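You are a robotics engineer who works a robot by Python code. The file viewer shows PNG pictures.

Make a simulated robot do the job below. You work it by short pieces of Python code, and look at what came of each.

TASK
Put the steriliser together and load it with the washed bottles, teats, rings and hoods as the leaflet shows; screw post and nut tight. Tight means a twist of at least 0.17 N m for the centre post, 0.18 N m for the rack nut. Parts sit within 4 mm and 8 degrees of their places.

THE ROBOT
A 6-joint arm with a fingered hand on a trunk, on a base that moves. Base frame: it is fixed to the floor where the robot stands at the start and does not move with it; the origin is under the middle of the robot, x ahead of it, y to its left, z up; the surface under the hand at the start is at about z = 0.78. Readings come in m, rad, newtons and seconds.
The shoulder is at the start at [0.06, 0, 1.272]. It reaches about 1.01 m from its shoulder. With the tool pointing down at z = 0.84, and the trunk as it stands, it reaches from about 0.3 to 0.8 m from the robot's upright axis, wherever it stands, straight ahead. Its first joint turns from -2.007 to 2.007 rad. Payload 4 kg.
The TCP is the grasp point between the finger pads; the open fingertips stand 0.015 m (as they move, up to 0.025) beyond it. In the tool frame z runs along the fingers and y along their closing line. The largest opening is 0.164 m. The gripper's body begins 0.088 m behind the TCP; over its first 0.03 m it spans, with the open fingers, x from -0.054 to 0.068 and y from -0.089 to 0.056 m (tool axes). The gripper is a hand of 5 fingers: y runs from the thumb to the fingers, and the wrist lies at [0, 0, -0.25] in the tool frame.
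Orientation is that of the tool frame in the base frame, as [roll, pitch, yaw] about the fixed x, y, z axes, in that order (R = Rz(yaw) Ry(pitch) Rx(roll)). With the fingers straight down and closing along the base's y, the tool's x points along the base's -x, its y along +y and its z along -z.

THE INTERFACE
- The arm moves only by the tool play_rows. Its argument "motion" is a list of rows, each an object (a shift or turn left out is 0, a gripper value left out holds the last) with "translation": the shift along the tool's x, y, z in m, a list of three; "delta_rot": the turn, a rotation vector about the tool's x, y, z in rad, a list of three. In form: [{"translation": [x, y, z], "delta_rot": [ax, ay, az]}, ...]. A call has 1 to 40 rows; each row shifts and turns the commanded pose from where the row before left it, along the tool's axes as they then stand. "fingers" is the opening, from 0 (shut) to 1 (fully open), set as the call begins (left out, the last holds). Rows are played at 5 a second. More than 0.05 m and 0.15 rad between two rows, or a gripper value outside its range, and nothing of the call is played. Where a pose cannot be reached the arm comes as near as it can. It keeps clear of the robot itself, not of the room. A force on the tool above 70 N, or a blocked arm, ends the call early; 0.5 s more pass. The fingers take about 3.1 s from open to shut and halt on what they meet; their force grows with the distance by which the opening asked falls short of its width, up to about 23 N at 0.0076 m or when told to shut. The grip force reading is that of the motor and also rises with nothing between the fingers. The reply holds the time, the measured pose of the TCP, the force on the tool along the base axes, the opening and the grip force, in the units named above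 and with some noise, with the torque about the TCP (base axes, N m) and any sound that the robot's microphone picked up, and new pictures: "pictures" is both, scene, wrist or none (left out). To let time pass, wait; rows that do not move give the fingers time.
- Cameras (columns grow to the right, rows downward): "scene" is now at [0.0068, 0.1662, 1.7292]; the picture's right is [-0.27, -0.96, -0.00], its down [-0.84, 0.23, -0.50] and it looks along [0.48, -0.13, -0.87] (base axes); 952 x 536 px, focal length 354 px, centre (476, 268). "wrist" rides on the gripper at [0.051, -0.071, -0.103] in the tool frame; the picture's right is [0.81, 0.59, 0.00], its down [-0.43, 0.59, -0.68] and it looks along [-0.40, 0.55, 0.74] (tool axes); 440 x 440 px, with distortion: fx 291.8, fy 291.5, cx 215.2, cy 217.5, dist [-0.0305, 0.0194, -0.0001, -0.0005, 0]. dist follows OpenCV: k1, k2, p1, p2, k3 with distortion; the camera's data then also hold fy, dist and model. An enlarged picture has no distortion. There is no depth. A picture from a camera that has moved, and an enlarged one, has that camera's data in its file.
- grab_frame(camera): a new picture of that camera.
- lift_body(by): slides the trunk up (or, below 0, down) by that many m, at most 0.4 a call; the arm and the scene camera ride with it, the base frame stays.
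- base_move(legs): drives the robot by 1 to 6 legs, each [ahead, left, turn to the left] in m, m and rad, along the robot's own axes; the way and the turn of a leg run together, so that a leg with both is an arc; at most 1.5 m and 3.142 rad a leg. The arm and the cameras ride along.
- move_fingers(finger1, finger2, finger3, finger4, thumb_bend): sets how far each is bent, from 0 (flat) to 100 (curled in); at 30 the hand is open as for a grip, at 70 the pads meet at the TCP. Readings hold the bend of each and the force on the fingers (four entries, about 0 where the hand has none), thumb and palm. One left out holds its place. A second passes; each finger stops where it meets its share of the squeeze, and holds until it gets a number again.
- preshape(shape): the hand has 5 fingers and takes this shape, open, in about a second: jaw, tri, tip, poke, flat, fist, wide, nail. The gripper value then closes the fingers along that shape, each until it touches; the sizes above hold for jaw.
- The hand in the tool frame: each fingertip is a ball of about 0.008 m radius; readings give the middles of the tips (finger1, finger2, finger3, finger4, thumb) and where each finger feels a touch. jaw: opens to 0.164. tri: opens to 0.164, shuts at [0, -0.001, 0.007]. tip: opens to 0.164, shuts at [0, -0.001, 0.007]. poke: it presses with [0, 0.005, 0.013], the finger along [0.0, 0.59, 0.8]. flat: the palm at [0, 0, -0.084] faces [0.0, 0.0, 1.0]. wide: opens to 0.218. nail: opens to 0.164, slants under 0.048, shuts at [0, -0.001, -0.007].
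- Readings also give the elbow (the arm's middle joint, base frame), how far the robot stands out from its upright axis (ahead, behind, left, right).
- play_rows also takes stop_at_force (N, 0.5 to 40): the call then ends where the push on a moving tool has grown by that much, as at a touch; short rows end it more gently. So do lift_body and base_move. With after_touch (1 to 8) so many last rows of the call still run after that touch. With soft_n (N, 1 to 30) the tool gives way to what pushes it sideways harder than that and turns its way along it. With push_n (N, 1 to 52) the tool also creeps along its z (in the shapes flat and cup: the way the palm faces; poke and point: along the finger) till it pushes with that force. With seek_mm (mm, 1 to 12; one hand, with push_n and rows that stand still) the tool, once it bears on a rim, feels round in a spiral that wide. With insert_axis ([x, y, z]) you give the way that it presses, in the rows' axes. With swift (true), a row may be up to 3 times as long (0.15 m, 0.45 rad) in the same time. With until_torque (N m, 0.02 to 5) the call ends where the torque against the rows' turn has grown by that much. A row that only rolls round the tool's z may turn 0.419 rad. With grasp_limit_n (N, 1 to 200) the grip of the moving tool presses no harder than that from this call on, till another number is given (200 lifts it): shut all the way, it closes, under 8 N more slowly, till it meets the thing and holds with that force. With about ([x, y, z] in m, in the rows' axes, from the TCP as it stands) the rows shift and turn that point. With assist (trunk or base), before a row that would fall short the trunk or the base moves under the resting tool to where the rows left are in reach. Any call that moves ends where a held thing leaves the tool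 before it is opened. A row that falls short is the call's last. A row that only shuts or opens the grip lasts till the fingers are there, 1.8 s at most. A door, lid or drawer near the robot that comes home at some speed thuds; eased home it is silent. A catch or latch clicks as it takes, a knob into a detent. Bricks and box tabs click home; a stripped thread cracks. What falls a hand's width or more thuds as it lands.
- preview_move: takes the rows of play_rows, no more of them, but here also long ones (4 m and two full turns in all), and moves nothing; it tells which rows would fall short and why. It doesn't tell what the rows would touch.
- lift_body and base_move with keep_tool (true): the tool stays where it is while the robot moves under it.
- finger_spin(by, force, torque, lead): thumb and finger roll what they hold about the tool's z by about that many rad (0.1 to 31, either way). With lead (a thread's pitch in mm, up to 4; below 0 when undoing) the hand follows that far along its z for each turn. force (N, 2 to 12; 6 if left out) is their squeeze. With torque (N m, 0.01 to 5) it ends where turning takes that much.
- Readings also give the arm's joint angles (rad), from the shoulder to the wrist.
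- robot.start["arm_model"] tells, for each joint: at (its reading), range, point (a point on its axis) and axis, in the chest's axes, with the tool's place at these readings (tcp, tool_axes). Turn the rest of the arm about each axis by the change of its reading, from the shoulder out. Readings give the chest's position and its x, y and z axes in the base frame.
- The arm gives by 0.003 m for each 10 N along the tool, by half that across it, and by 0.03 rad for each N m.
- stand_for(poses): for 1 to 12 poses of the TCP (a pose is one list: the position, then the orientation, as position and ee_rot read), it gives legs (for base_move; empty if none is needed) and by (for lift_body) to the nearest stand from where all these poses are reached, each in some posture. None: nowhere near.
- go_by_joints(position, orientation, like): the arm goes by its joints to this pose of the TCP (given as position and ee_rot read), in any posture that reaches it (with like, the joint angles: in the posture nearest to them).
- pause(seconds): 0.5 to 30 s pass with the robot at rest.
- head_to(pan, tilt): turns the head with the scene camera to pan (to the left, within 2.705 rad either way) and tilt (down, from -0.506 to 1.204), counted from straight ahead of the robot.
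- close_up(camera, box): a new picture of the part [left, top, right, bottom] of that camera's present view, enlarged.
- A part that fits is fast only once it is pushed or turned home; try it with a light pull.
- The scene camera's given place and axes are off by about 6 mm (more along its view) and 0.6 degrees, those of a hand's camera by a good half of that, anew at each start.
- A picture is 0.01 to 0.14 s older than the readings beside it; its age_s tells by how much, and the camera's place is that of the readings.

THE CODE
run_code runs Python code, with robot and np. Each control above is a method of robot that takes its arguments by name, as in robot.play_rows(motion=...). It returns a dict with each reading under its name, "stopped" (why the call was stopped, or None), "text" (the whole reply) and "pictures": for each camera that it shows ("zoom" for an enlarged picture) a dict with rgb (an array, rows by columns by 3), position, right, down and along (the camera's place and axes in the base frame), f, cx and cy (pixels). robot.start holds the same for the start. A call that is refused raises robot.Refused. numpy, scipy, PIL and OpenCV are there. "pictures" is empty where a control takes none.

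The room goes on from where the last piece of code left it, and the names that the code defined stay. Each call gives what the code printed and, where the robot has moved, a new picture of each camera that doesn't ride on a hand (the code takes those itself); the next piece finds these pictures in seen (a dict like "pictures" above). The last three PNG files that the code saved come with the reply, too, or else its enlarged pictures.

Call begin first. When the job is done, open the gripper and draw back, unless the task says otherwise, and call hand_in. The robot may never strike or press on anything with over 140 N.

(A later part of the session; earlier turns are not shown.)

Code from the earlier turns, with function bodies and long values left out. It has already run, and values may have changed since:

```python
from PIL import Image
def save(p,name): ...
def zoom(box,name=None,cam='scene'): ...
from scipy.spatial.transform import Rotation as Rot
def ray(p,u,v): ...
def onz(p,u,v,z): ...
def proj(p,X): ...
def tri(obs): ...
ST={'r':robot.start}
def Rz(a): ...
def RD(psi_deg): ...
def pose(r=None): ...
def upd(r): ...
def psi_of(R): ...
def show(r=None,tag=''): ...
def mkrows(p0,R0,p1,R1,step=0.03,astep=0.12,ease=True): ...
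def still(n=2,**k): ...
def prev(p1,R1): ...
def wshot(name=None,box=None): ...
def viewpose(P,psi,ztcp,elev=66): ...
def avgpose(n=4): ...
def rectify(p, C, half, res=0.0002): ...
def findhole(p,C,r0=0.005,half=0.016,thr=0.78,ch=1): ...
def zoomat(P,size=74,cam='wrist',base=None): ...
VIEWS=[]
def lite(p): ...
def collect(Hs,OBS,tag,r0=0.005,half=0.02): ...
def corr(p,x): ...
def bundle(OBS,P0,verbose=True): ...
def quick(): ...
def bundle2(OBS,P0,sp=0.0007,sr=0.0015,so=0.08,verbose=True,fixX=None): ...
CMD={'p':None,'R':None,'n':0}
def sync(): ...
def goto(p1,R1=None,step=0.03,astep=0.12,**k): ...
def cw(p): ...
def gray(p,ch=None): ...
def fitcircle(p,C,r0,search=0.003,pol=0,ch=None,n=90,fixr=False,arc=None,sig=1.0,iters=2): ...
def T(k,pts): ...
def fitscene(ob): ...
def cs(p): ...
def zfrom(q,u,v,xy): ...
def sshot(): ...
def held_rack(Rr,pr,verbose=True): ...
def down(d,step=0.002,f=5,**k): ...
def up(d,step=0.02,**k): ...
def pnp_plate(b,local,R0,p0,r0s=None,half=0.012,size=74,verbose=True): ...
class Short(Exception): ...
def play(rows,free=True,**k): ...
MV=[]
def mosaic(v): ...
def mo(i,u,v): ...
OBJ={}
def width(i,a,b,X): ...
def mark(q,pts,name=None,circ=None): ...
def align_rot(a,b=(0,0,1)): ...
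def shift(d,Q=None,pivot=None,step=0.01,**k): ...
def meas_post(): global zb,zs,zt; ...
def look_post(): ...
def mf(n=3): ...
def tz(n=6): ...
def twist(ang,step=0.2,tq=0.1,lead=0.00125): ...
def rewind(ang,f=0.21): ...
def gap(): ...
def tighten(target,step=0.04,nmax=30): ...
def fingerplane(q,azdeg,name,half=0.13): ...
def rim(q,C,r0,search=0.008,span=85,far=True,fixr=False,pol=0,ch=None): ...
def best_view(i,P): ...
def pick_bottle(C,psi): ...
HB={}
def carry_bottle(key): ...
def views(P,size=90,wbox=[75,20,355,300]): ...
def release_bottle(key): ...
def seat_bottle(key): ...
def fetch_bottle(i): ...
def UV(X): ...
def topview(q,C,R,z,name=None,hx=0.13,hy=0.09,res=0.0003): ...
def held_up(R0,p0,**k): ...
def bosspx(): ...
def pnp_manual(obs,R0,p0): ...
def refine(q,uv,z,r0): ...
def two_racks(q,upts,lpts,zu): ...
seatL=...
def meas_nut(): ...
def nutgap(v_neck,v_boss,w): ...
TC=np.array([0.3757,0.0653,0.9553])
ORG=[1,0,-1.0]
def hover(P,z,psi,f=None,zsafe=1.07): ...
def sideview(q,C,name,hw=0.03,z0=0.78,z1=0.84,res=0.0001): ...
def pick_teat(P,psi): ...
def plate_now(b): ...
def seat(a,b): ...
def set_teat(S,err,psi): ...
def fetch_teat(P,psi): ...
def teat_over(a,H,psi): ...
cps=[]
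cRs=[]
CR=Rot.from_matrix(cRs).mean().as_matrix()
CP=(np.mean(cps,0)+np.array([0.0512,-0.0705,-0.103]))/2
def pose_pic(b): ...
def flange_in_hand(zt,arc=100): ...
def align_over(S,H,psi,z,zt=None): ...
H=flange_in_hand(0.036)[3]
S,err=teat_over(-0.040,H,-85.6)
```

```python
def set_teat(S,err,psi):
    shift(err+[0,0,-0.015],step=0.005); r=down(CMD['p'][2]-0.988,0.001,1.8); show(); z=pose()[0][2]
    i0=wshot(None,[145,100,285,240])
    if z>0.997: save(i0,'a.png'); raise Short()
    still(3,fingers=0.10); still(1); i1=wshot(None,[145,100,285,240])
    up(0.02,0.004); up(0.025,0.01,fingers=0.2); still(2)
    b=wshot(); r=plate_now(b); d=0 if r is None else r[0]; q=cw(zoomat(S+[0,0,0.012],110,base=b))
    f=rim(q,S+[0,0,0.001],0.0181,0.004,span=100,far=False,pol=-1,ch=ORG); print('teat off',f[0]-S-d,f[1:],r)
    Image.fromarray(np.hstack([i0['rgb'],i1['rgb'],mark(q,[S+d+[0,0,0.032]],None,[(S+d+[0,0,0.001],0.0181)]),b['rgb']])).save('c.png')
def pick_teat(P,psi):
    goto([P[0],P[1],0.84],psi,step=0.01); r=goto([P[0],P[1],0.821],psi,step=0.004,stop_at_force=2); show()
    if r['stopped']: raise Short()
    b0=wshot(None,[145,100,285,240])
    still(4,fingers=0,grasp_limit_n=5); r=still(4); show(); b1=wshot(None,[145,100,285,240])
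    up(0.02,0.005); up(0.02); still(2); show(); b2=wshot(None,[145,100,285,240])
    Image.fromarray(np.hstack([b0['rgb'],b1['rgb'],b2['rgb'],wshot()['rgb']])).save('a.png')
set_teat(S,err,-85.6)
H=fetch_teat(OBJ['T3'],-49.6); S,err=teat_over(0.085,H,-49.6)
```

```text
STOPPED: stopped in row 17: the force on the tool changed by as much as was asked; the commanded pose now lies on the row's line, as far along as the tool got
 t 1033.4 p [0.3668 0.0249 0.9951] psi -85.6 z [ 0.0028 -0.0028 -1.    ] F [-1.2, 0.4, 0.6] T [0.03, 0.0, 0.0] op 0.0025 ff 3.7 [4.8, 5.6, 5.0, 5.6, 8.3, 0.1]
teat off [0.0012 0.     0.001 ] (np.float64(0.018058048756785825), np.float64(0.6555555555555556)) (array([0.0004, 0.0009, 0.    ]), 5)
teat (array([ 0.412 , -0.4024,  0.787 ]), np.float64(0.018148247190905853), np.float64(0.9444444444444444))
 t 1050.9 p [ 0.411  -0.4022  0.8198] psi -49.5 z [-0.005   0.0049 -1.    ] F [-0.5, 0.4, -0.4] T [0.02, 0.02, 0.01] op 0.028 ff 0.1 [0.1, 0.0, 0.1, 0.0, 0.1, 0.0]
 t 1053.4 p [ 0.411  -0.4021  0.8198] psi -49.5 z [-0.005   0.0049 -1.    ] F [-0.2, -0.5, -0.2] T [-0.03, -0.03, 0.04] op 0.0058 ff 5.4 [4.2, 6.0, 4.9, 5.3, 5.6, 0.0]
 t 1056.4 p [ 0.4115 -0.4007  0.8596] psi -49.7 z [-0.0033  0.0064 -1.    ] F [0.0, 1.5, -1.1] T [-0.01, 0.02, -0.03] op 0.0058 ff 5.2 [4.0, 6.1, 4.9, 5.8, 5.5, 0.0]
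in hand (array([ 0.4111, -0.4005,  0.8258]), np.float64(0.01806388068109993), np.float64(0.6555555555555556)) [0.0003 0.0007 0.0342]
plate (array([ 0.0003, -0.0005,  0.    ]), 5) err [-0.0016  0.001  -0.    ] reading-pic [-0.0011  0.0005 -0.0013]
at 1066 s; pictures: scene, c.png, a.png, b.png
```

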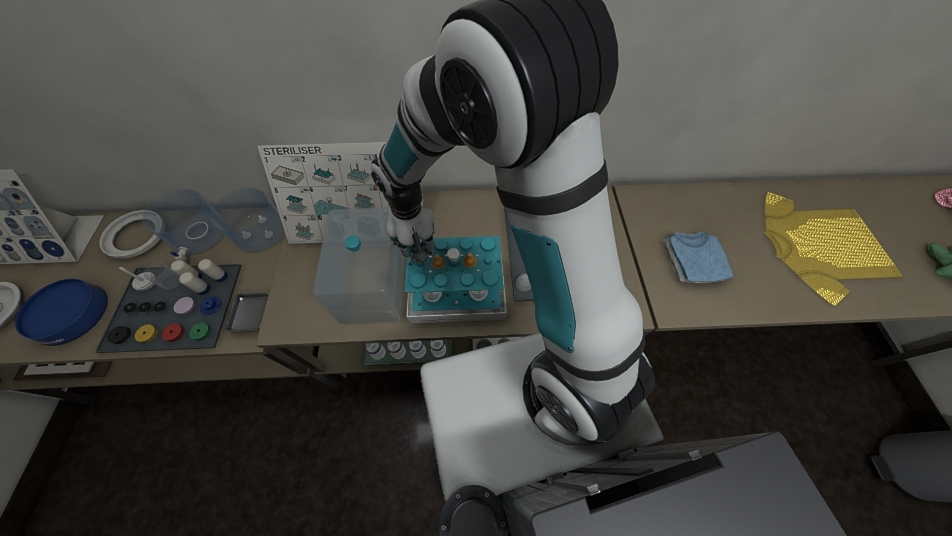

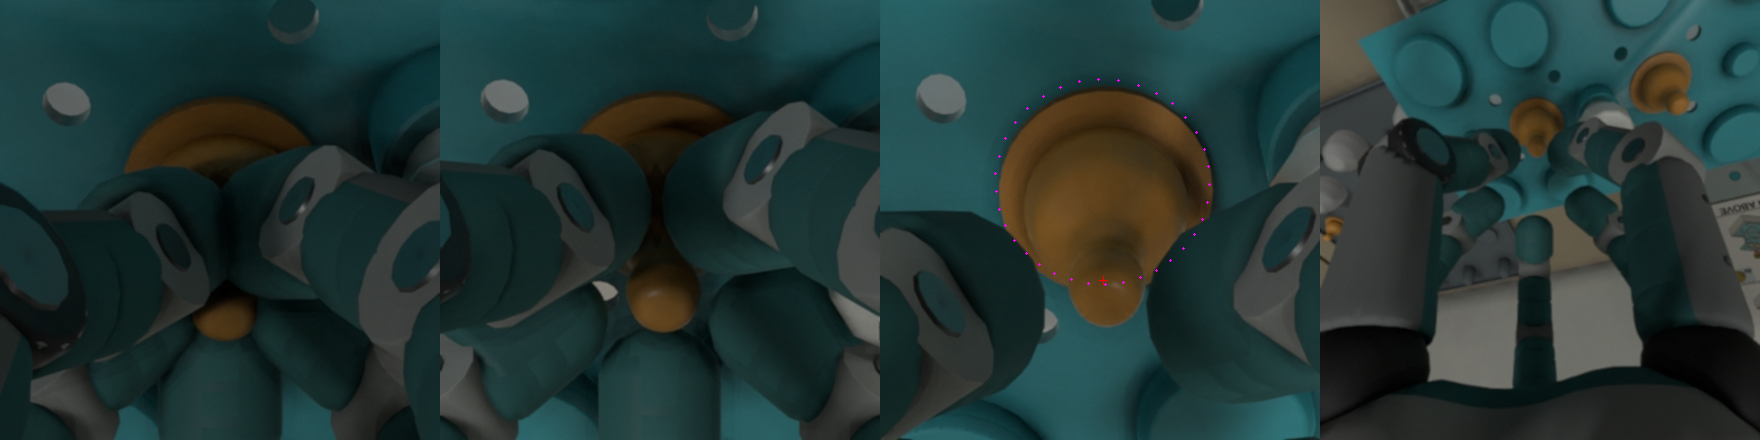

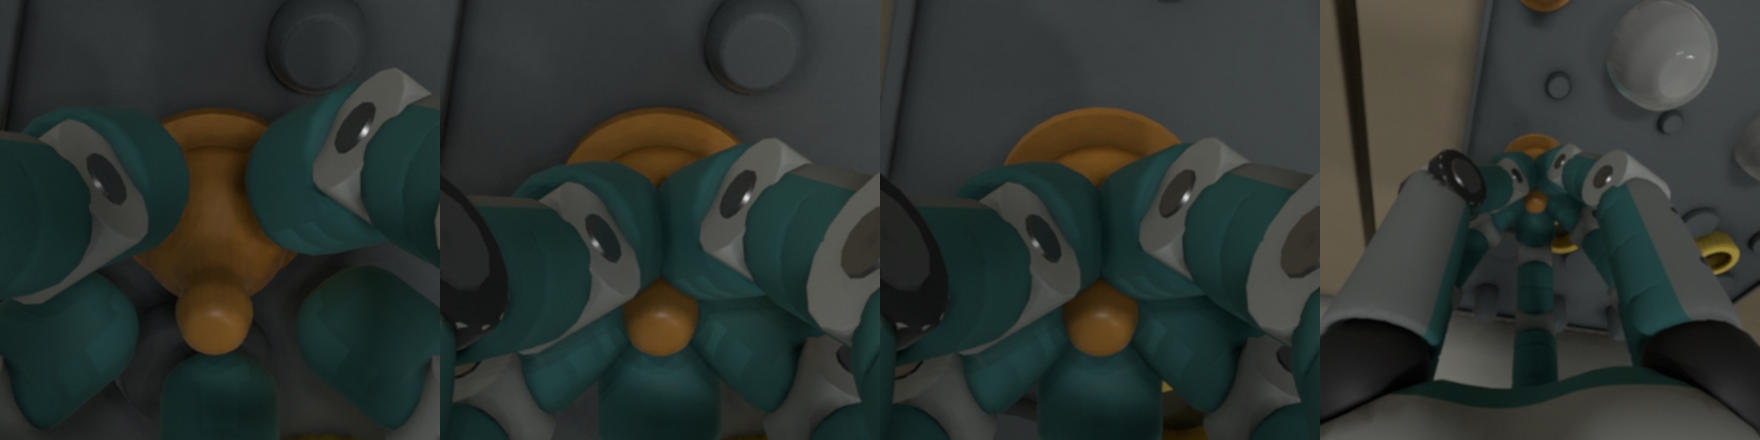

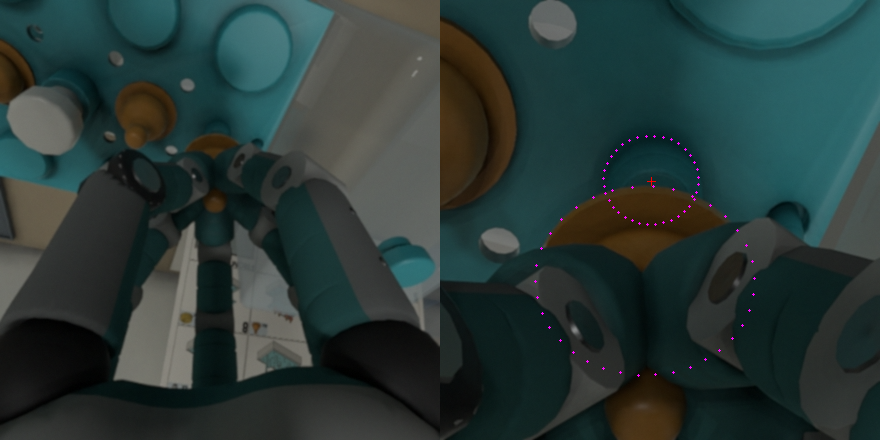

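```python
set_teat(S,err,-49.6)
H=fetch_teat(OBJ['T4'],-85.6); S,err=teat_over(-0.085,H,-85.6)
```

```text
STOPPED: stopped in row 21: the force on the tool changed by as much as was asked; the commanded pose now lies on the row's line, as far along as the tool got
 t 1072.5 p [0.395  0.1476 0.9884] psi -49.7 z [ 0.0014 -0.0041 -1.    ] F [-0.4, -0.3, 0.2] T [0.05, 0.0, -0.01] op 0.0059 ff 4.8 [3.6, 6.8, 4.7, 6.0, 5.5, 0.1]
teat off [0.0011 0.0009 0.001 ] (np.float64(0.01811997180204212), np.float64(0.6888888888888889)) (array([-0.0008,  0.0002,  0.    ]), 3)
teat (array([ 0.3277, -0.4023,  0.787 ]), np.float64(0.01815644766927872), np.float64(0.8111111111111111))
 t 1090.7 p [ 0.3269 -0.4013  0.8203] psi -85.5 z [-0.0031  0.0058 -1.    ] F [0.0, 0.3, 0.1] T [-0.01, 0.01, 0.02] op 0.0272 ff 0.1 [0.0, 0.0, 0.0, 0.1, 0.0, 0.1]
 t 1093.3 p [ 0.327  -0.401   0.8205] psi -85.5 z [-0.0031  0.0058 -1.    ] F [-0.3, 0.4, -0.1] T [0.0, 0.02, -0.02] op 0.0035 ff 5.2 [6.1, 4.9, 6.8, 5.3, 6.1, 0.0]
 t 1096.4 p [ 0.3258 -0.4024  0.8613] psi -85.5 z [-0.0031  0.0058 -1.    ] F [0.8, 0.6, -0.4] T [-0.03, 0.01, 0.0] op 0.0038 ff 5.2 [6.1, 4.7, 7.4, 5.6, 6.8, 0.1]
in hand (array([ 0.3264, -0.4013,  0.8269]), np.float64(0.01796616119998439), np.float64(0.7222222222222222)) [0.0007 0.0004 0.0342]
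plate (array([0.0006, 0.0007, 0.    ]), 4) err [ 0.0013 -0.0013 -0.    ] reading-pic [ 0.001  -0.0006 -0.0006]
at 1105 s; pictures: scene, c.png, a.png, b.png
```

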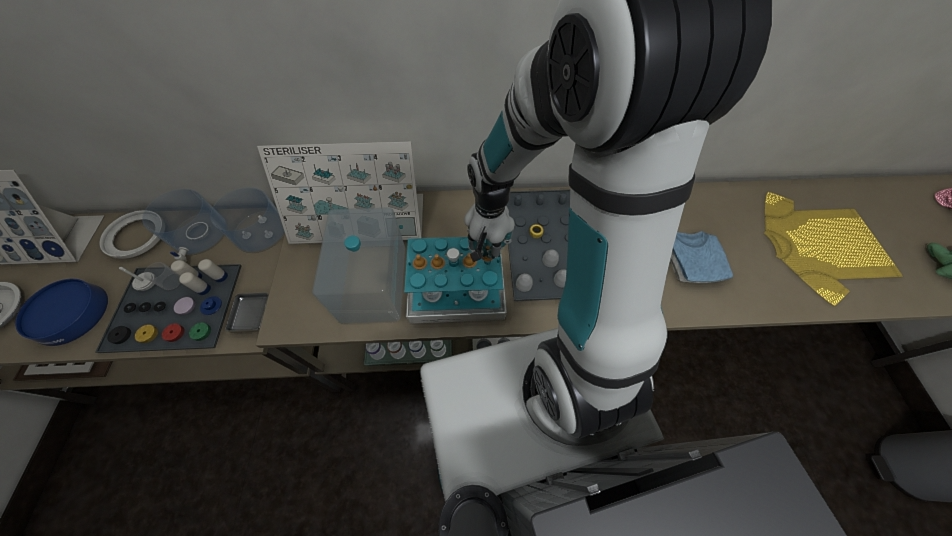

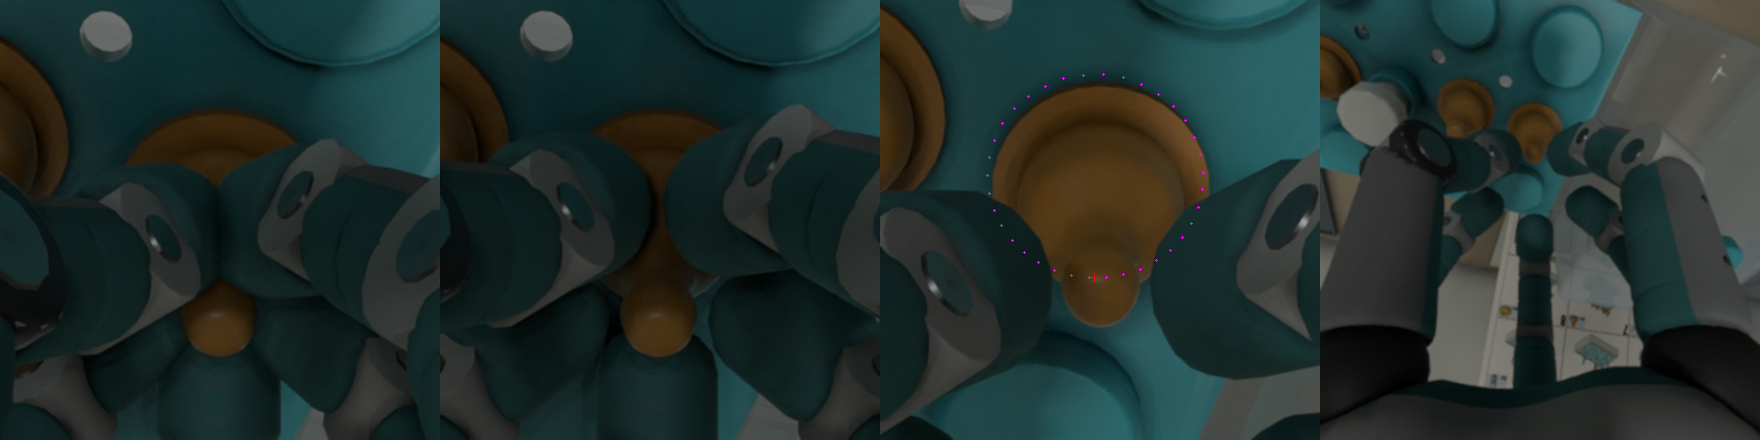

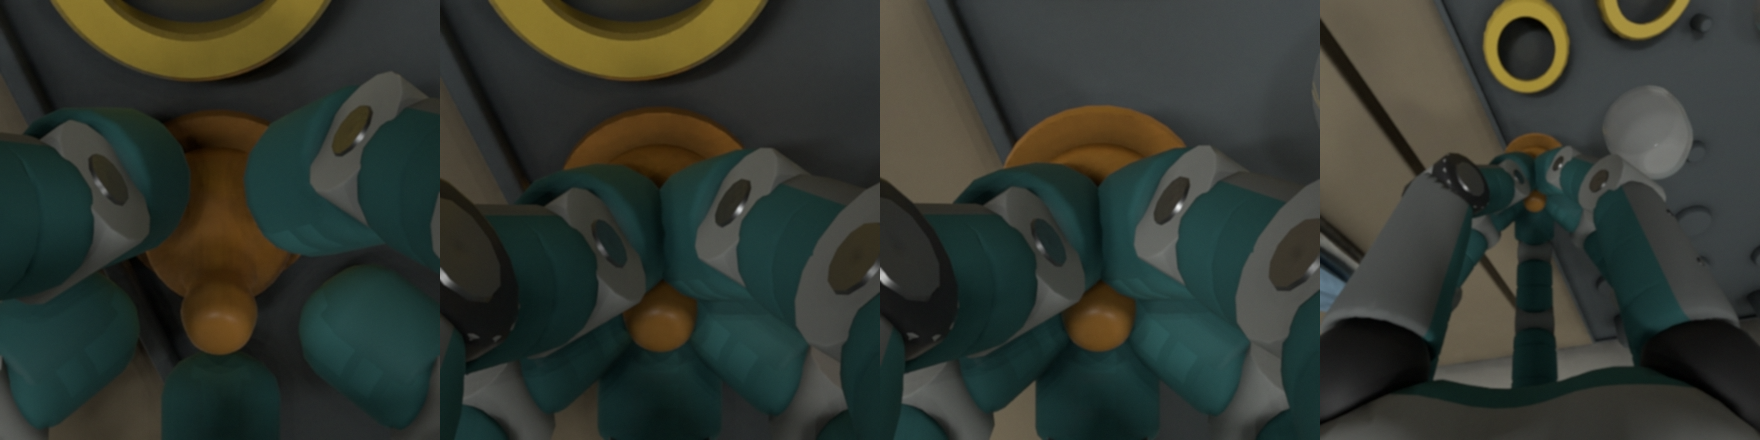

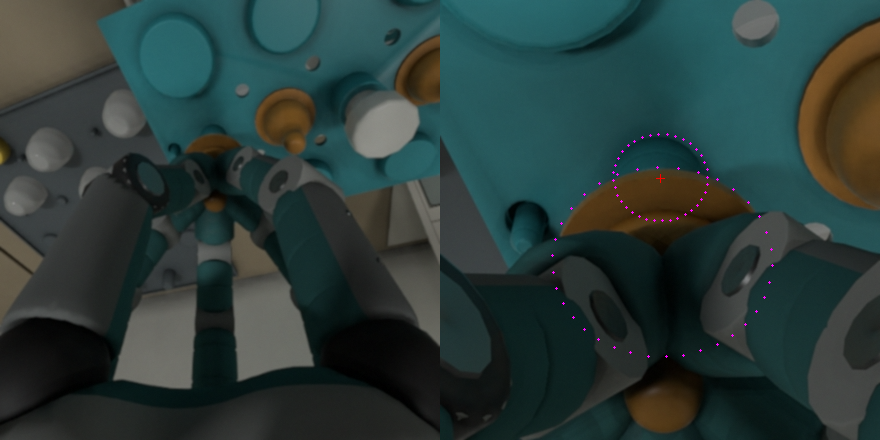

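```python
set_teat(S,err,-85.6)
YEL=[1,0.5,-1.5]
RVw=[]
for psi in (-140,-50):
    hover(OBJ['R1'],0.87,psi,0.35); b=wshot(); q=cw(zoomat(np.r_[OBJ['R1'][:2],0.795],120,base=b)); RVw.append(q)
    print('hole',fitcircle(q,np.r_[OBJ['R1'][:2],0.801],0.015,0.003,pol=1,ch=YEL,arc=(psi+234-70,psi+234+70)),'far',rim(q,np.r_[OBJ['R1'][:2],0.801],0.021,0.004,span=70,pol=-1,ch=YEL),'near',rim(q,np.r_[OBJ['R1'][:2],0.785],0.022,0.004,span=70,far=False,pol=-1,ch=YEL))
Image.fromarray(np.hstack([b['rgb']]+[mark(q_,[OBJ['R1']],None,[(OBJ['R1'],0.015)]) for q_ in RVw])).save('a.png')
Image.fromarray(np.hstack([sideview(best_view(0,OBJ['H4']),OBJ['H4'],None,z0=0.76,z1=0.85),sideview(cw(MV[0][2][2]),OBJ['R4'],None,z0=0.76,z1=0.85)])).save('b.png')
```

```text
STOPPED: stopped in row 19: the force on the tool changed by as much as was asked; the commanded pose now lies on the row's line, as far along as the tool got
 t 1111.0 p [ 0.357  -0.0169  0.991 ] psi -85.7 z [-0.0012 -0.0051 -1.    ] F [-0.2, -0.3, 0.7] T [0.01, 0.01, 0.04] op 0.0034 ff 5.0 [5.7, 4.3, 7.5, 5.0, 6.1, 0.0]
teat off [ 0.0013 -0.0004  0.001 ] (np.float64(0.018116698868699335), np.float64(0.6444444444444445)) (array([0.0011, 0.0008, 0.    ]), 4)
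hole (array([ 0.514 , -0.2349,  0.801 ]), np.float64(0.014678549151476032), np.float64(1.0)) far (array([ 0.5139, -0.2339,  0.801 ]), np.float64(0.021323721621293548), np.float64(1.0)) near (array([ 0.514 , -0.2343,  0.785 ]), np.float64(0.021689787042981138), np.float64(0.8777777777777778))
hole (array([ 0.5165, -0.233 ,  0.801 ]), np.float64(0.014634974954983344), np.float64(1.0)) far (array([ 0.5154, -0.233 ,  0.801 ]), np.float64(0.02136221139642704), np.float64(0.9888888888888889)) near (array([ 0.5157, -0.233 ,  0.785 ]), np.float64(0.021472647078352138), np.float64(0.8444444444444444))
at 1128 s; pictures: scene, c.png, a.png, b.png
```

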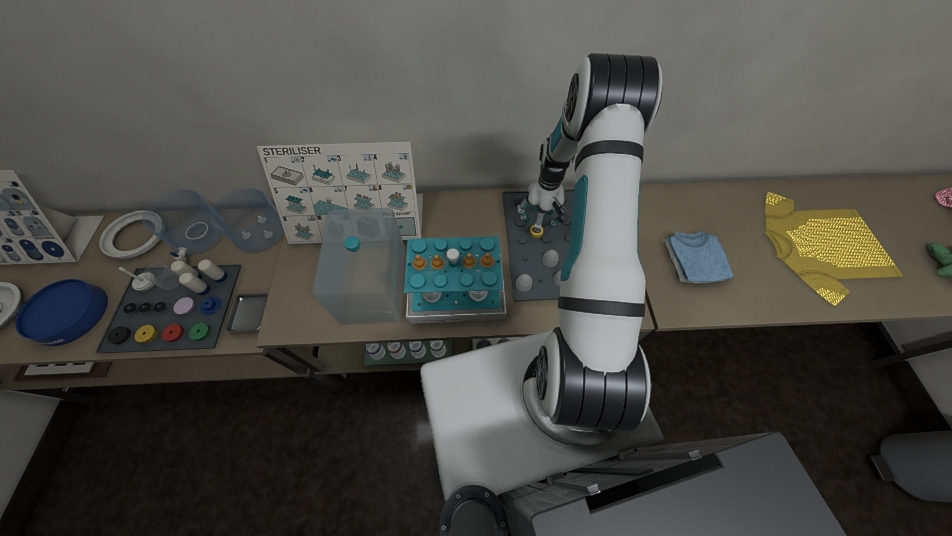

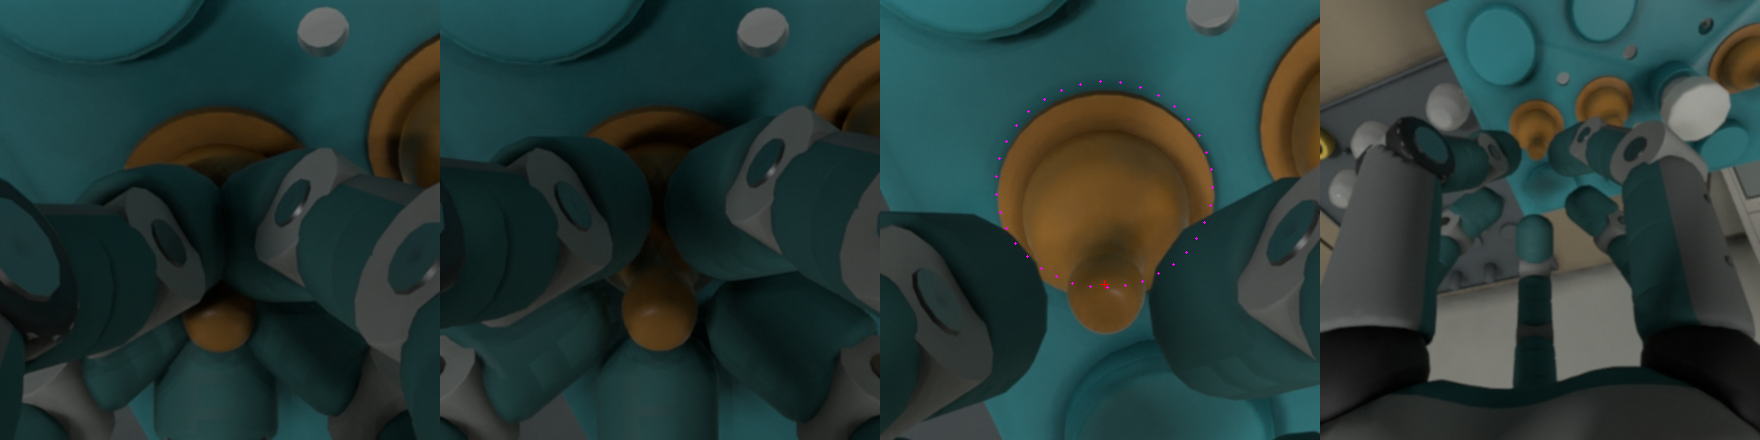

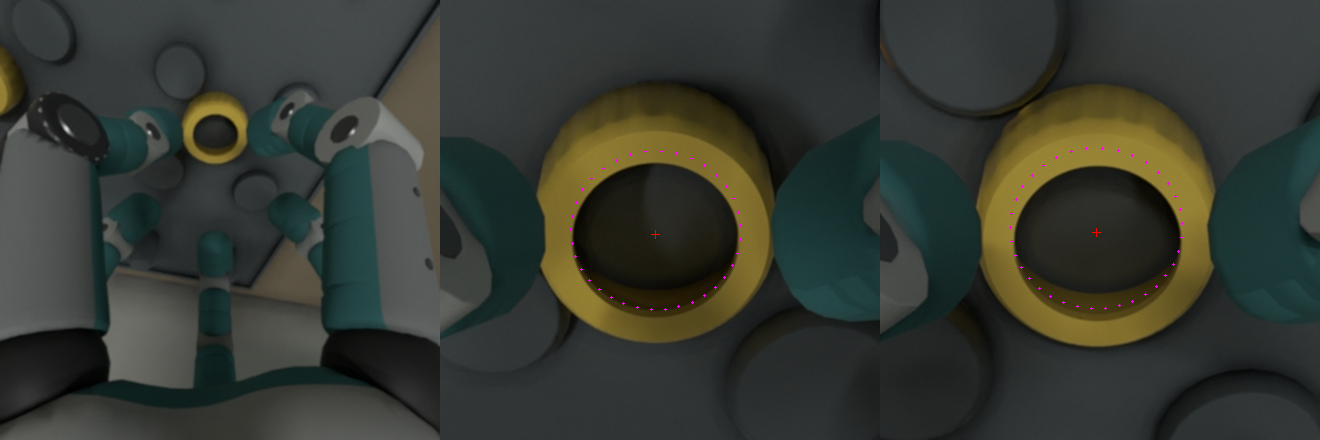

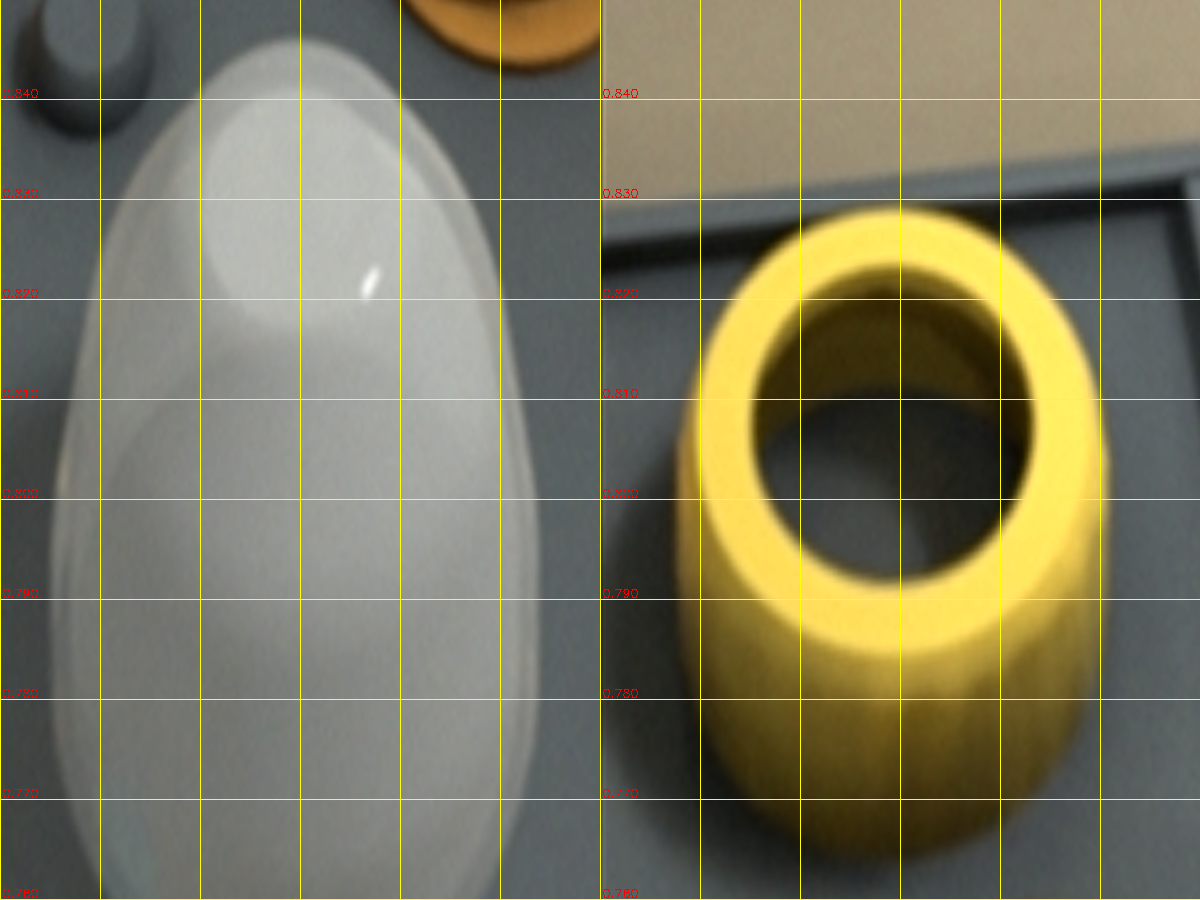

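```python
MZ=0.786
bumps=[(onz(*mo(2,u,v),MZ+0.0075),0.0175,0.0075) for u,v in [(88,315),(294,313),(503,311),(712,308)]]+[(onz(*mo(2,u,v),MZ+0.0075),0.0205,0.0075) for u,v in [(131,486),(314,486),(497,483),(681,480)]]+[(onz(*mo(2,u,v),MZ+0.009),0.009,0.009) for u,v in [(26,93),(268,90),(755,84)]]+[(OBJ['pin'],0.004,0.012)]
for x in bumps: print(x[0],UV(x[0]))
def finger_pts(rt):
    k=np.clip((0.041-rt)/0.028,0,1)
    nodes=np.array([[rt,0],[rt+0.0095+0.006*k,0.021-0.004*k],[rt+0.027+0.012*k,0.047-0.006*k]])
    t=np.linspace(0,1,8)[:,None]; return np.vstack([nodes[0]+(nodes[1]-nodes[0])*t,nodes[1]+(nodes[2]-nodes[1])*t])
def clearance(C,ztip,rt,psi,obst):
    # obst: (xy, r, ztop); fingers as 8.5 mm capsules
    F=finger_pts(rt); best=1
    for k in range(5):
        a=np.radians(psi+54+72*k); P=np.array(C[:2])+F[:,:1]*np.array([np.cos(a),np.sin(a)]); Z=ztip+F[:,1]
        for xy,r,zt in obst:
            dr=np.linalg.norm(P-np.array(xy[:2]),axis=1)-r; dz=Z-zt
            d=np.where((dr<0)&(dz<0),np.maximum(dr,dz),np.hypot(np.maximum(dr,0),np.maximum(dz,0)))
            best=min(best,d.min()-0.0085)
    return best
def bestpsi(C,ztip,rt,obst,lo=-105,hi=-33):
    ps=np.arange(lo,hi,1.); c=[min(clearance(C,ztip,r,p,obst) for r in (rt,rt-0.004)) for p in ps]; i=int(np.argmax(c)); return ps[i],round(c[i],4)
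def teat_ob(P,z): return [(P,0.018,z+0.003),(P,0.013,z+0.013),(P,0.010,z+0.02),(P,0.0057,z+0.038)]
def hood_ob(P,z): return [(P,0.0245,z+0.012),(P,0.0225,z+0.025),(P,0.019,z+0.036),(P,0.014,z+0.044)]
def rack_ob(rings=(),hoods=(),skip=None):
    z=TC[2]; o=[(TC,0.013,z+0.018),(TC,0.015,z+0.045)]
    for a in (0.085,0.04,-0.04,-0.085): o+=teat_ob(seat(a,0),z)
    for a in (0.1125,-0.1125): o.append((seat(a,0),0.004,z+0.009))
    for ab in seatL['R']:
        if ab!=skip: o.append((seat(*ab),0.022,z+0.018) if ab in rings else (seat(*ab),0.0175,z+0.0075))
    for ab in seatL['H']:
        if ab!=skip: o+=hood_ob(seat(*ab),z) if ab in hoods else [(seat(*ab),0.0205,z+0.0075)]
    return o
RING=dict(R1=np.array([0.514,-0.233]),R2=OBJ['R2'][:2],R3=OBJ['R3'][:2],R4=np.array([0.2818,-0.3743]))
mat_ob=[(x[0],x[1],MZ+x[2]) for x in bumps]+sum([hood_ob(OBJ[h],MZ) for h in('H1','H2','H3','H4')],[])
for k in RING:
    o=mat_ob+[(RING[j],0.022,MZ+0.018) for j in RING if j>k]
    print(k,[bestpsi(RING[k],MZ+h,0.034,o) for h in (0.011,0.013)])
placed=[]
for ab in seatL['R']:
    print(ab,[bestpsi(seat(*ab),TC[2]+h,0.033,rack_ob(placed,skip=ab)) for h in (0.011,0.013)]); placed.append(ab)
for ab in seatL['H']:
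    print(ab,[bestpsi(seat(*ab),TC[2]+h,0.0345,rack_ob(placed,skip=ab)) for h in (0.012,0.016,0.02,0.025)])
```

```text
[ 0.4462 -0.4016  0.7935] [[ 0.5241 -0.2928  0.7935]]
[ 0.463  -0.329   0.7935] [[ 0.5243 -0.2183  0.7935]]
[ 0.4796 -0.2564  0.7935] [[ 0.5245 -0.1438  0.7935]]
[ 0.4962 -0.1829  0.7935] [[ 0.5244 -0.0684  0.7935]]
[ 0.5137 -0.4177  0.7935] [[ 0.5935 -0.2935  0.7935]]
[ 0.5313 -0.3448  0.7935] [[ 0.5945 -0.2186  0.7935]]
[ 0.5475 -0.2717  0.7935] [[ 0.594  -0.1436  0.7935]]
[ 0.5638 -0.1982  0.7935] [[ 0.5937 -0.0684  0.7935]]
[ 0.3795 -0.3863  0.795 ] [[ 0.4557 -0.2926  0.795 ]]
[ 0.3962 -0.3134  0.795 ] [[ 0.4558 -0.2178  0.795 ]]
[ 0.4294 -0.1679  0.795 ] [[ 0.4559 -0.0686  0.795 ]]
[ 0.3193 -0.2973  0.7967] [[ 0.3772 -0.2192  0.7967]]
R1 [(np.float64(-83.0), np.float64(-0.0046)), (np.float64(-83.0), np.float64(-0.0027))]
R2 [(np.float64(-65.0), np.float64(-0.0047)), (np.float64(-65.0), np.float64(-0.0028))]
R3 [(np.float64(-43.0), np.float64(0.0022)), (np.float64(-43.0), np.float64(0.0022))]
R4 [(np.float64(-66.0), np.float64(0.0237)), (np.float64(-66.0), np.float64(0.0243))]
(0.032, -0.052) [(np.float64(-95.0), np.float64(0.0003)), (np.float64(-96.0), np.float64(0.0007))]
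(0.032, 0.052) [(np.float64(-76.0), np.float64(0.0002)), (np.float64(-76.0), np.float64(0.0008))]
(-0.032, -0.052) [(np.float64(-37.0), np.float64(-0.002)), (np.float64(-37.0), np.float64(-0.0013))]
(-0.032, 0.052) [(np.float64(-63.0), np.float64(-0.002)), (np.float64(-62.0), np.float64(-0.0013))]
(0.088, -0.05) [(np.float64(-51.0), np.float64(0.0006)), (np.float64(-51.0), np.float64(0.0016)), (np.float64(-50.0), np.float64(0.003)), (np.float64(-50.0), np.float64(0.0046))]
(0.088, 0.05) [(np.float64(-48.0), np.float64(0.0007)), (np.float64(-48.0), np.float64(0.0016)), (np.float64(-49.0), np.float64(0.0029)), (np.float64(-49.0), np.float64(0.0047))]
(-0.088, -0.05) [(np.float64(-84.0), np.float64(0.0007)), (np.float64(-84.0), np.float64(0.0016)), (np.float64(-85.0), np.float64(0.0029)), (np.float64(-85.0), np.float64(0.0047))]
(-0.088, 0.05) [(np.float64(-87.0), np.float64(0.0006)), (np.float64(-87.0), np.float64(0.0016)), (np.float64(-86.0), np.float64(0.003)), (np.float64(-86.0), np.float64(0.0046))]
at 1128 s; pictures: none, as the robot has not moved
```

```python
def ring_top(b,P,size=130):
    q=cw(zoomat(P,size,base=b)); az=np.degrees(np.arctan2(*(q['position']-P)[[1,0]]))
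    return q,fitcircle(q,P,0.0146,0.004,pol=1,ch=YEL,arc=(az-75,az+75),iters=3)
def ring_in_hand(zt):
    b=wshot(); tp,tR=pose_pic(b); P=tp+tR@np.array([0,0,zt]); q,f=ring_top(b,P)
    if f is None: return None
    # use the known hole radius for depth
    X=q['position']+(f[0]-q['position'])*0.01435/f[1]
    return tR.T@(f[0]-tp),tR.T@(X-tp),f[1],f[2]
def pick_ring(k,psi,h=0.012,fl=6,op=0.32,press=False):
    P=np.r_[RING[k],0.8045]; hover(P,0.86,psi,op); b=wshot(); q,f=ring_top(b,P); print('ring',f)
    if f is None or f[2]<0.6 or np.linalg.norm(f[0]-P)>0.005: raise Short()
    tp,tR=pose_pic(b); d=(f[0]-tp)*[1,1,0]; C=0.5*(CMD['p']+d)+0.5*(0.5*f[0]+0.5*P)
    goto([C[0],C[1],0.825],psi,step=0.01); r=goto([C[0],C[1],MZ+h+0.007],psi,step=0.002,stop_at_force=2.5); show()
    b0=wshot(None,[125,100,305,280])
    if r['stopped'] and not press: save(b0,'a.png'); raise Short()
    still(3,fingers=0,grasp_limit_n=fl); r=still(4); show(); b1=wshot(None,[125,100,305,280]); print(ring_in_hand(0.001))
    up(0.012,0.003); still(3); print(ring_in_hand(0.001)); still(5); H=ring_in_hand(0.001); print(H); b2=wshot(None,[125,100,305,280])
    Image.fromarray(np.hstack([b0['rgb'],b1['rgb'],b2['rgb'],wshot()['rgb']])).save('a.png'); return H
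H=pick_ring('R3',-43)
```

```text
ring (array([ 0.2879, -0.3191,  0.8045]), np.float64(0.014497355715376983), np.float64(1.0))
STOPPED: stopped in row 12: the force on the tool changed by as much as was asked; the commanded pose now lies on the row's line, as far along as the tool got
 t 1141.2 p [ 0.2882 -0.3195  0.8057] psi -43.4 z [-0.0047  0.0009 -1.    ] F [0.5, 0.7, 0.8] T [-0.01, -0.01, 0.01] op 0.0518 ff 0.1 [0.4, 0.1, 0.0, 0.1, 0.0, 0.1]
Traceback (most recent call last):
  File "code89", line 21, in <module>
    H=pick_ring('R3',-43)
  File "code89", line 17, in pick_ring
    if r['stopped'] and not press: save(b0,'a.png'); raise Short()
                                                     ^^^^^^^^^^^^^
Short
at 1141 s; pictures: scene, a.png
```

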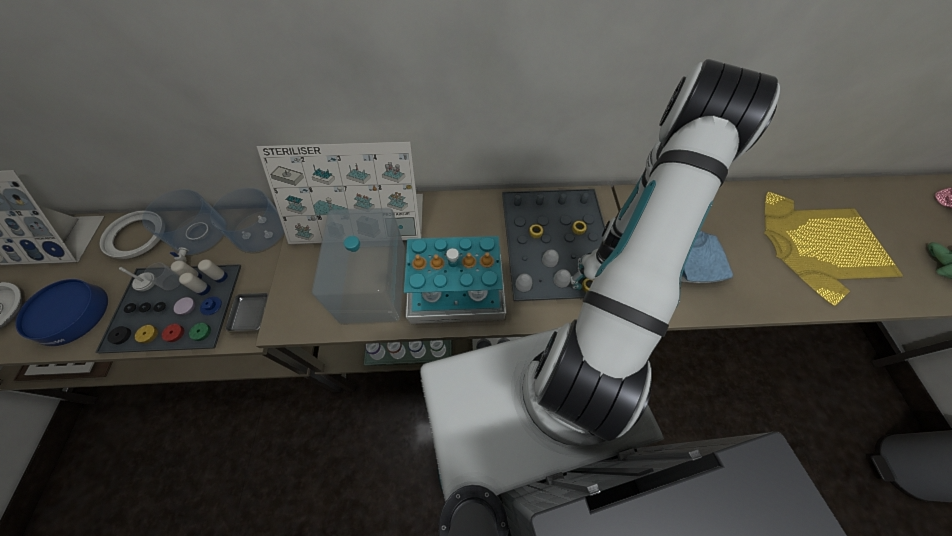

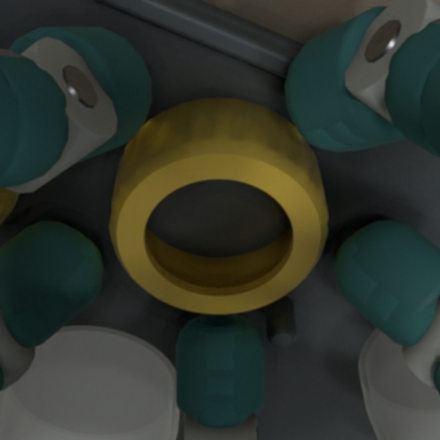

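```python
def grip_ring(fl=6):
    b0=wshot(None,[125,100,305,280])
    still(3,fingers=0,grasp_limit_n=fl); r=still(4); show(); b1=wshot(None,[125,100,305,280]); print(ring_in_hand(0.001)); HB['z']=pose()[0][2]
    up(0.012,0.003); still(3); print(ring_in_hand(0.001)); still(5); H=ring_in_hand(0.001); print(H); b2=wshot(None,[125,100,305,280])
    Image.fromarray(np.hstack([b0['rgb'],b1['rgb'],b2['rgb'],wshot()['rgb']])).save('a.png'); return H
H=grip_ring(); print(ST['r']['fingertips'])
```

```text
t 1143.5 p [ 0.2882 -0.3195  0.8056] psi -43.4 z [-0.0032 -0.0005 -1.    ] F [0.8, 0.6, 0.8] T [0.02, -0.04, 0.01] op 0.0385 ff 5.9 [5.0, 6.6, 5.0, 5.7, 6.2, 0.0]
(array([ 0.0007, -0.0009,  0.001 ]), array([ 0.0003, -0.0004,  0.0019]), np.float64(0.014228567521061906), np.float64(1.0))
(array([ 0.0006, -0.0008,  0.001 ]), array([ 0.0004, -0.0006,  0.0014]), np.float64(0.01429646793149847), np.float64(1.0))
(array([ 0.0006, -0.0009,  0.001 ]), array([ 0.0003, -0.0005,  0.0016]), np.float64(0.014274432897982223), np.float64(1.0))
[[0.0252, -0.0089, 0.0062], [0.0158, 0.022, 0.0071], [-0.0164, 0.0223, 0.0064], [-0.0253, -0.0083, 0.0072], [0.0003, -0.027, 0.0067]]
at 1147 s; pictures: scene, a.png
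```

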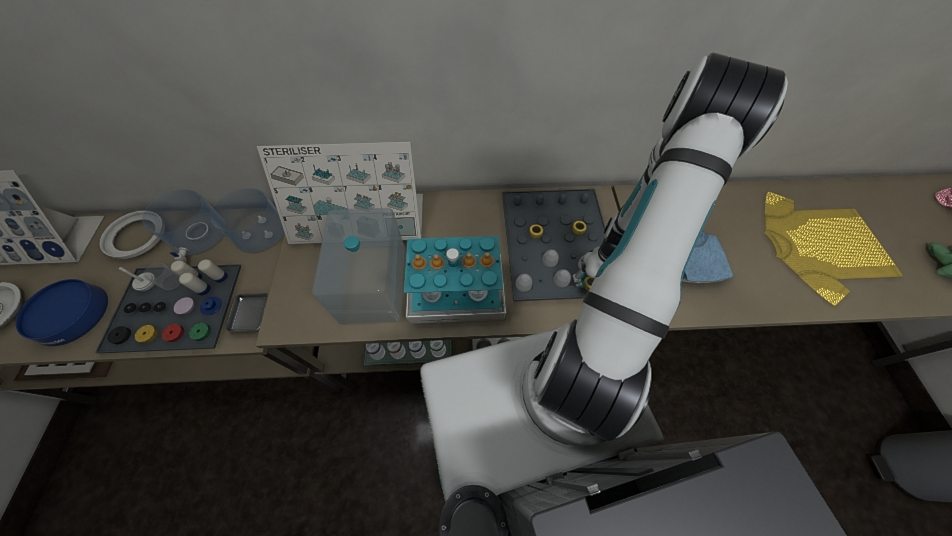

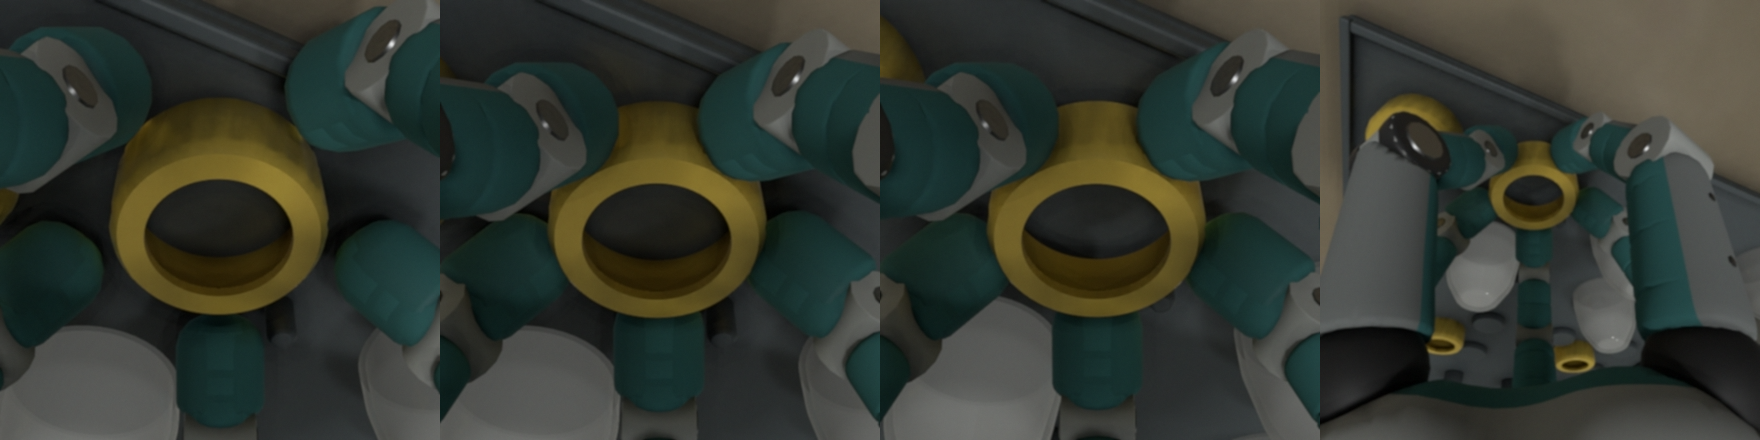

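```python
def ring_over(ab,H,psi):
    S=seat(*ab); Hh=np.array([H[1][0],H[1][1],H[1][2]+0.018]); b,err,N,Sn=align_over(S,Hh,psi,1.02)
    q=cw(zoomat(S+[0,0,0.02],150,base=b)); print(ring_in_hand(0.001))
    Image.fromarray(np.hstack([b['rgb'],mark(q,[Sn],None,[(Sn,0.0175),(N,0.0215)])])).save('b.png'); return S,err
def set_ring(S,err,psi):
    zexp=HB['z']+0.1695
    shift(err+[0,0,-0.02],step=0.005); r=down(CMD['p'][2]-(zexp-0.003),0.001,1.8); show(); z=pose()[0][2]; print('expected',zexp,ring_in_hand(0.001))
    i0=wshot(None,[125,100,305,280])
    if z>zexp+0.0035: save(i0,'a.png'); raise Short()
    still(3,fingers=0.29); still(1); i1=wshot(None,[125,100,305,280]); show()
    up(0.03,0.004); up(0.03,0.01); still(2)
    b=wshot(); r=plate_now(b); d=0 if r is None else r[0]; q,f=ring_top(b,S+[0,0,0.018]); print('ring off',f[0]-S-d,f[1:],r)
    Image.fromarray(np.hstack([i0['rgb'],i1['rgb'],mark(q,[S+d+[0,0,0.018]],None,[(S+d+[0,0,0.018],0.0144)]),b['rgb']])).save('c.png')
S,err=ring_over((0.032,-0.052),H,-96)
```

```text
plate (array([-0.    , -0.0002,  0.    ]), 4) err [ 0.0004  0.0002 -0.    ] reading-pic [-0.0011  0.0001 -0.0007]
(array([ 0.0011, -0.0014,  0.001 ]), array([ 0.0008, -0.0011,  0.0015]), np.float64(0.014278275708536514), np.float64(1.0))
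at 1157 s; pictures: scene, b.png
```

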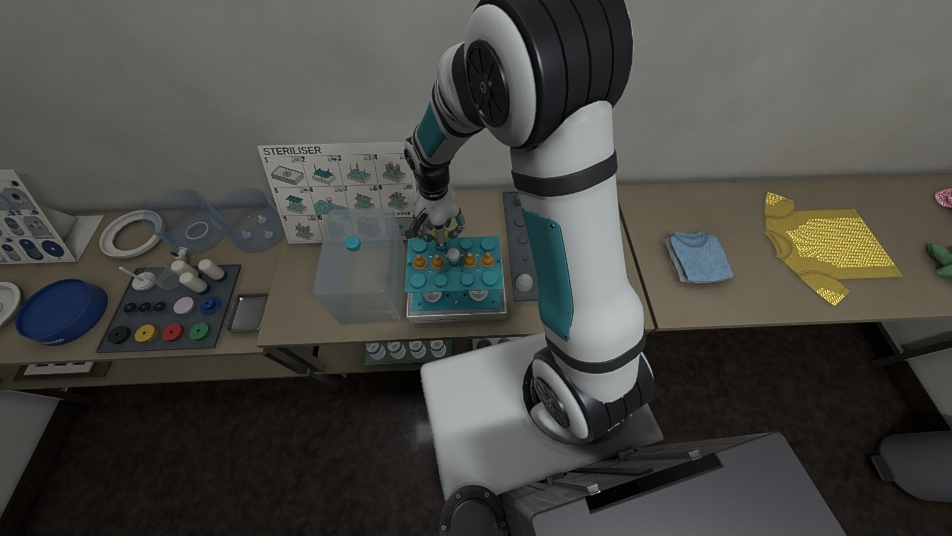

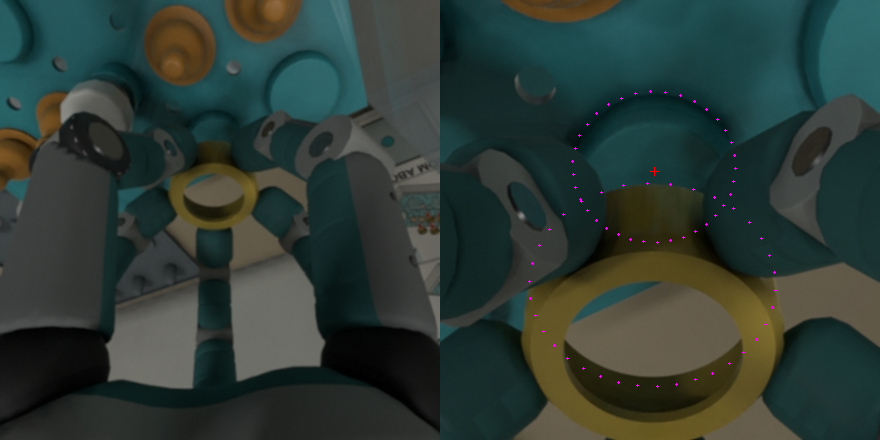

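```python
set_ring(S,err,-96)
```

```text
STOPPED: stopped in row 26: the force on the tool changed by as much as was asked; the commanded pose now lies on the row's line, as far along as the tool got
 t 1164.1 p [0.4327 0.0844 0.9778] psi -95.8 z [ 0.0056 -0.0006 -1.    ] F [0.3, 0.6, 0.4] T [-0.03, 0.02, 0.01] op 0.0376 ff 4.7 [3.1, 5.1, 4.4, 5.2, 5.1, 0.0]
expected 0.9751 (array([ 0.001 , -0.0011,  0.001 ]), array([ 0.0003, -0.0001,  0.0026]), np.float64(0.014134867339384087), np.float64(1.0))
 t 1166.2 p [0.4327 0.085  0.9764] psi -95.8 z [ 0.0056 -0.0006 -1.    ] F [-0.1, -0.7, -1.3] T [0.0, 0.0, 0.0] op 0.0462 ff 0.1 [0.1, 0.0, 0.0, 0.0, 0.1, 0.1]
ring off [0.0005 0.0001 0.018 ] (np.float64(0.014586789364822687), np.float64(1.0)) (array([-0.0005,  0.0009,  0.    ]), 5)
at 1170 s; pictures: scene, c.png
```

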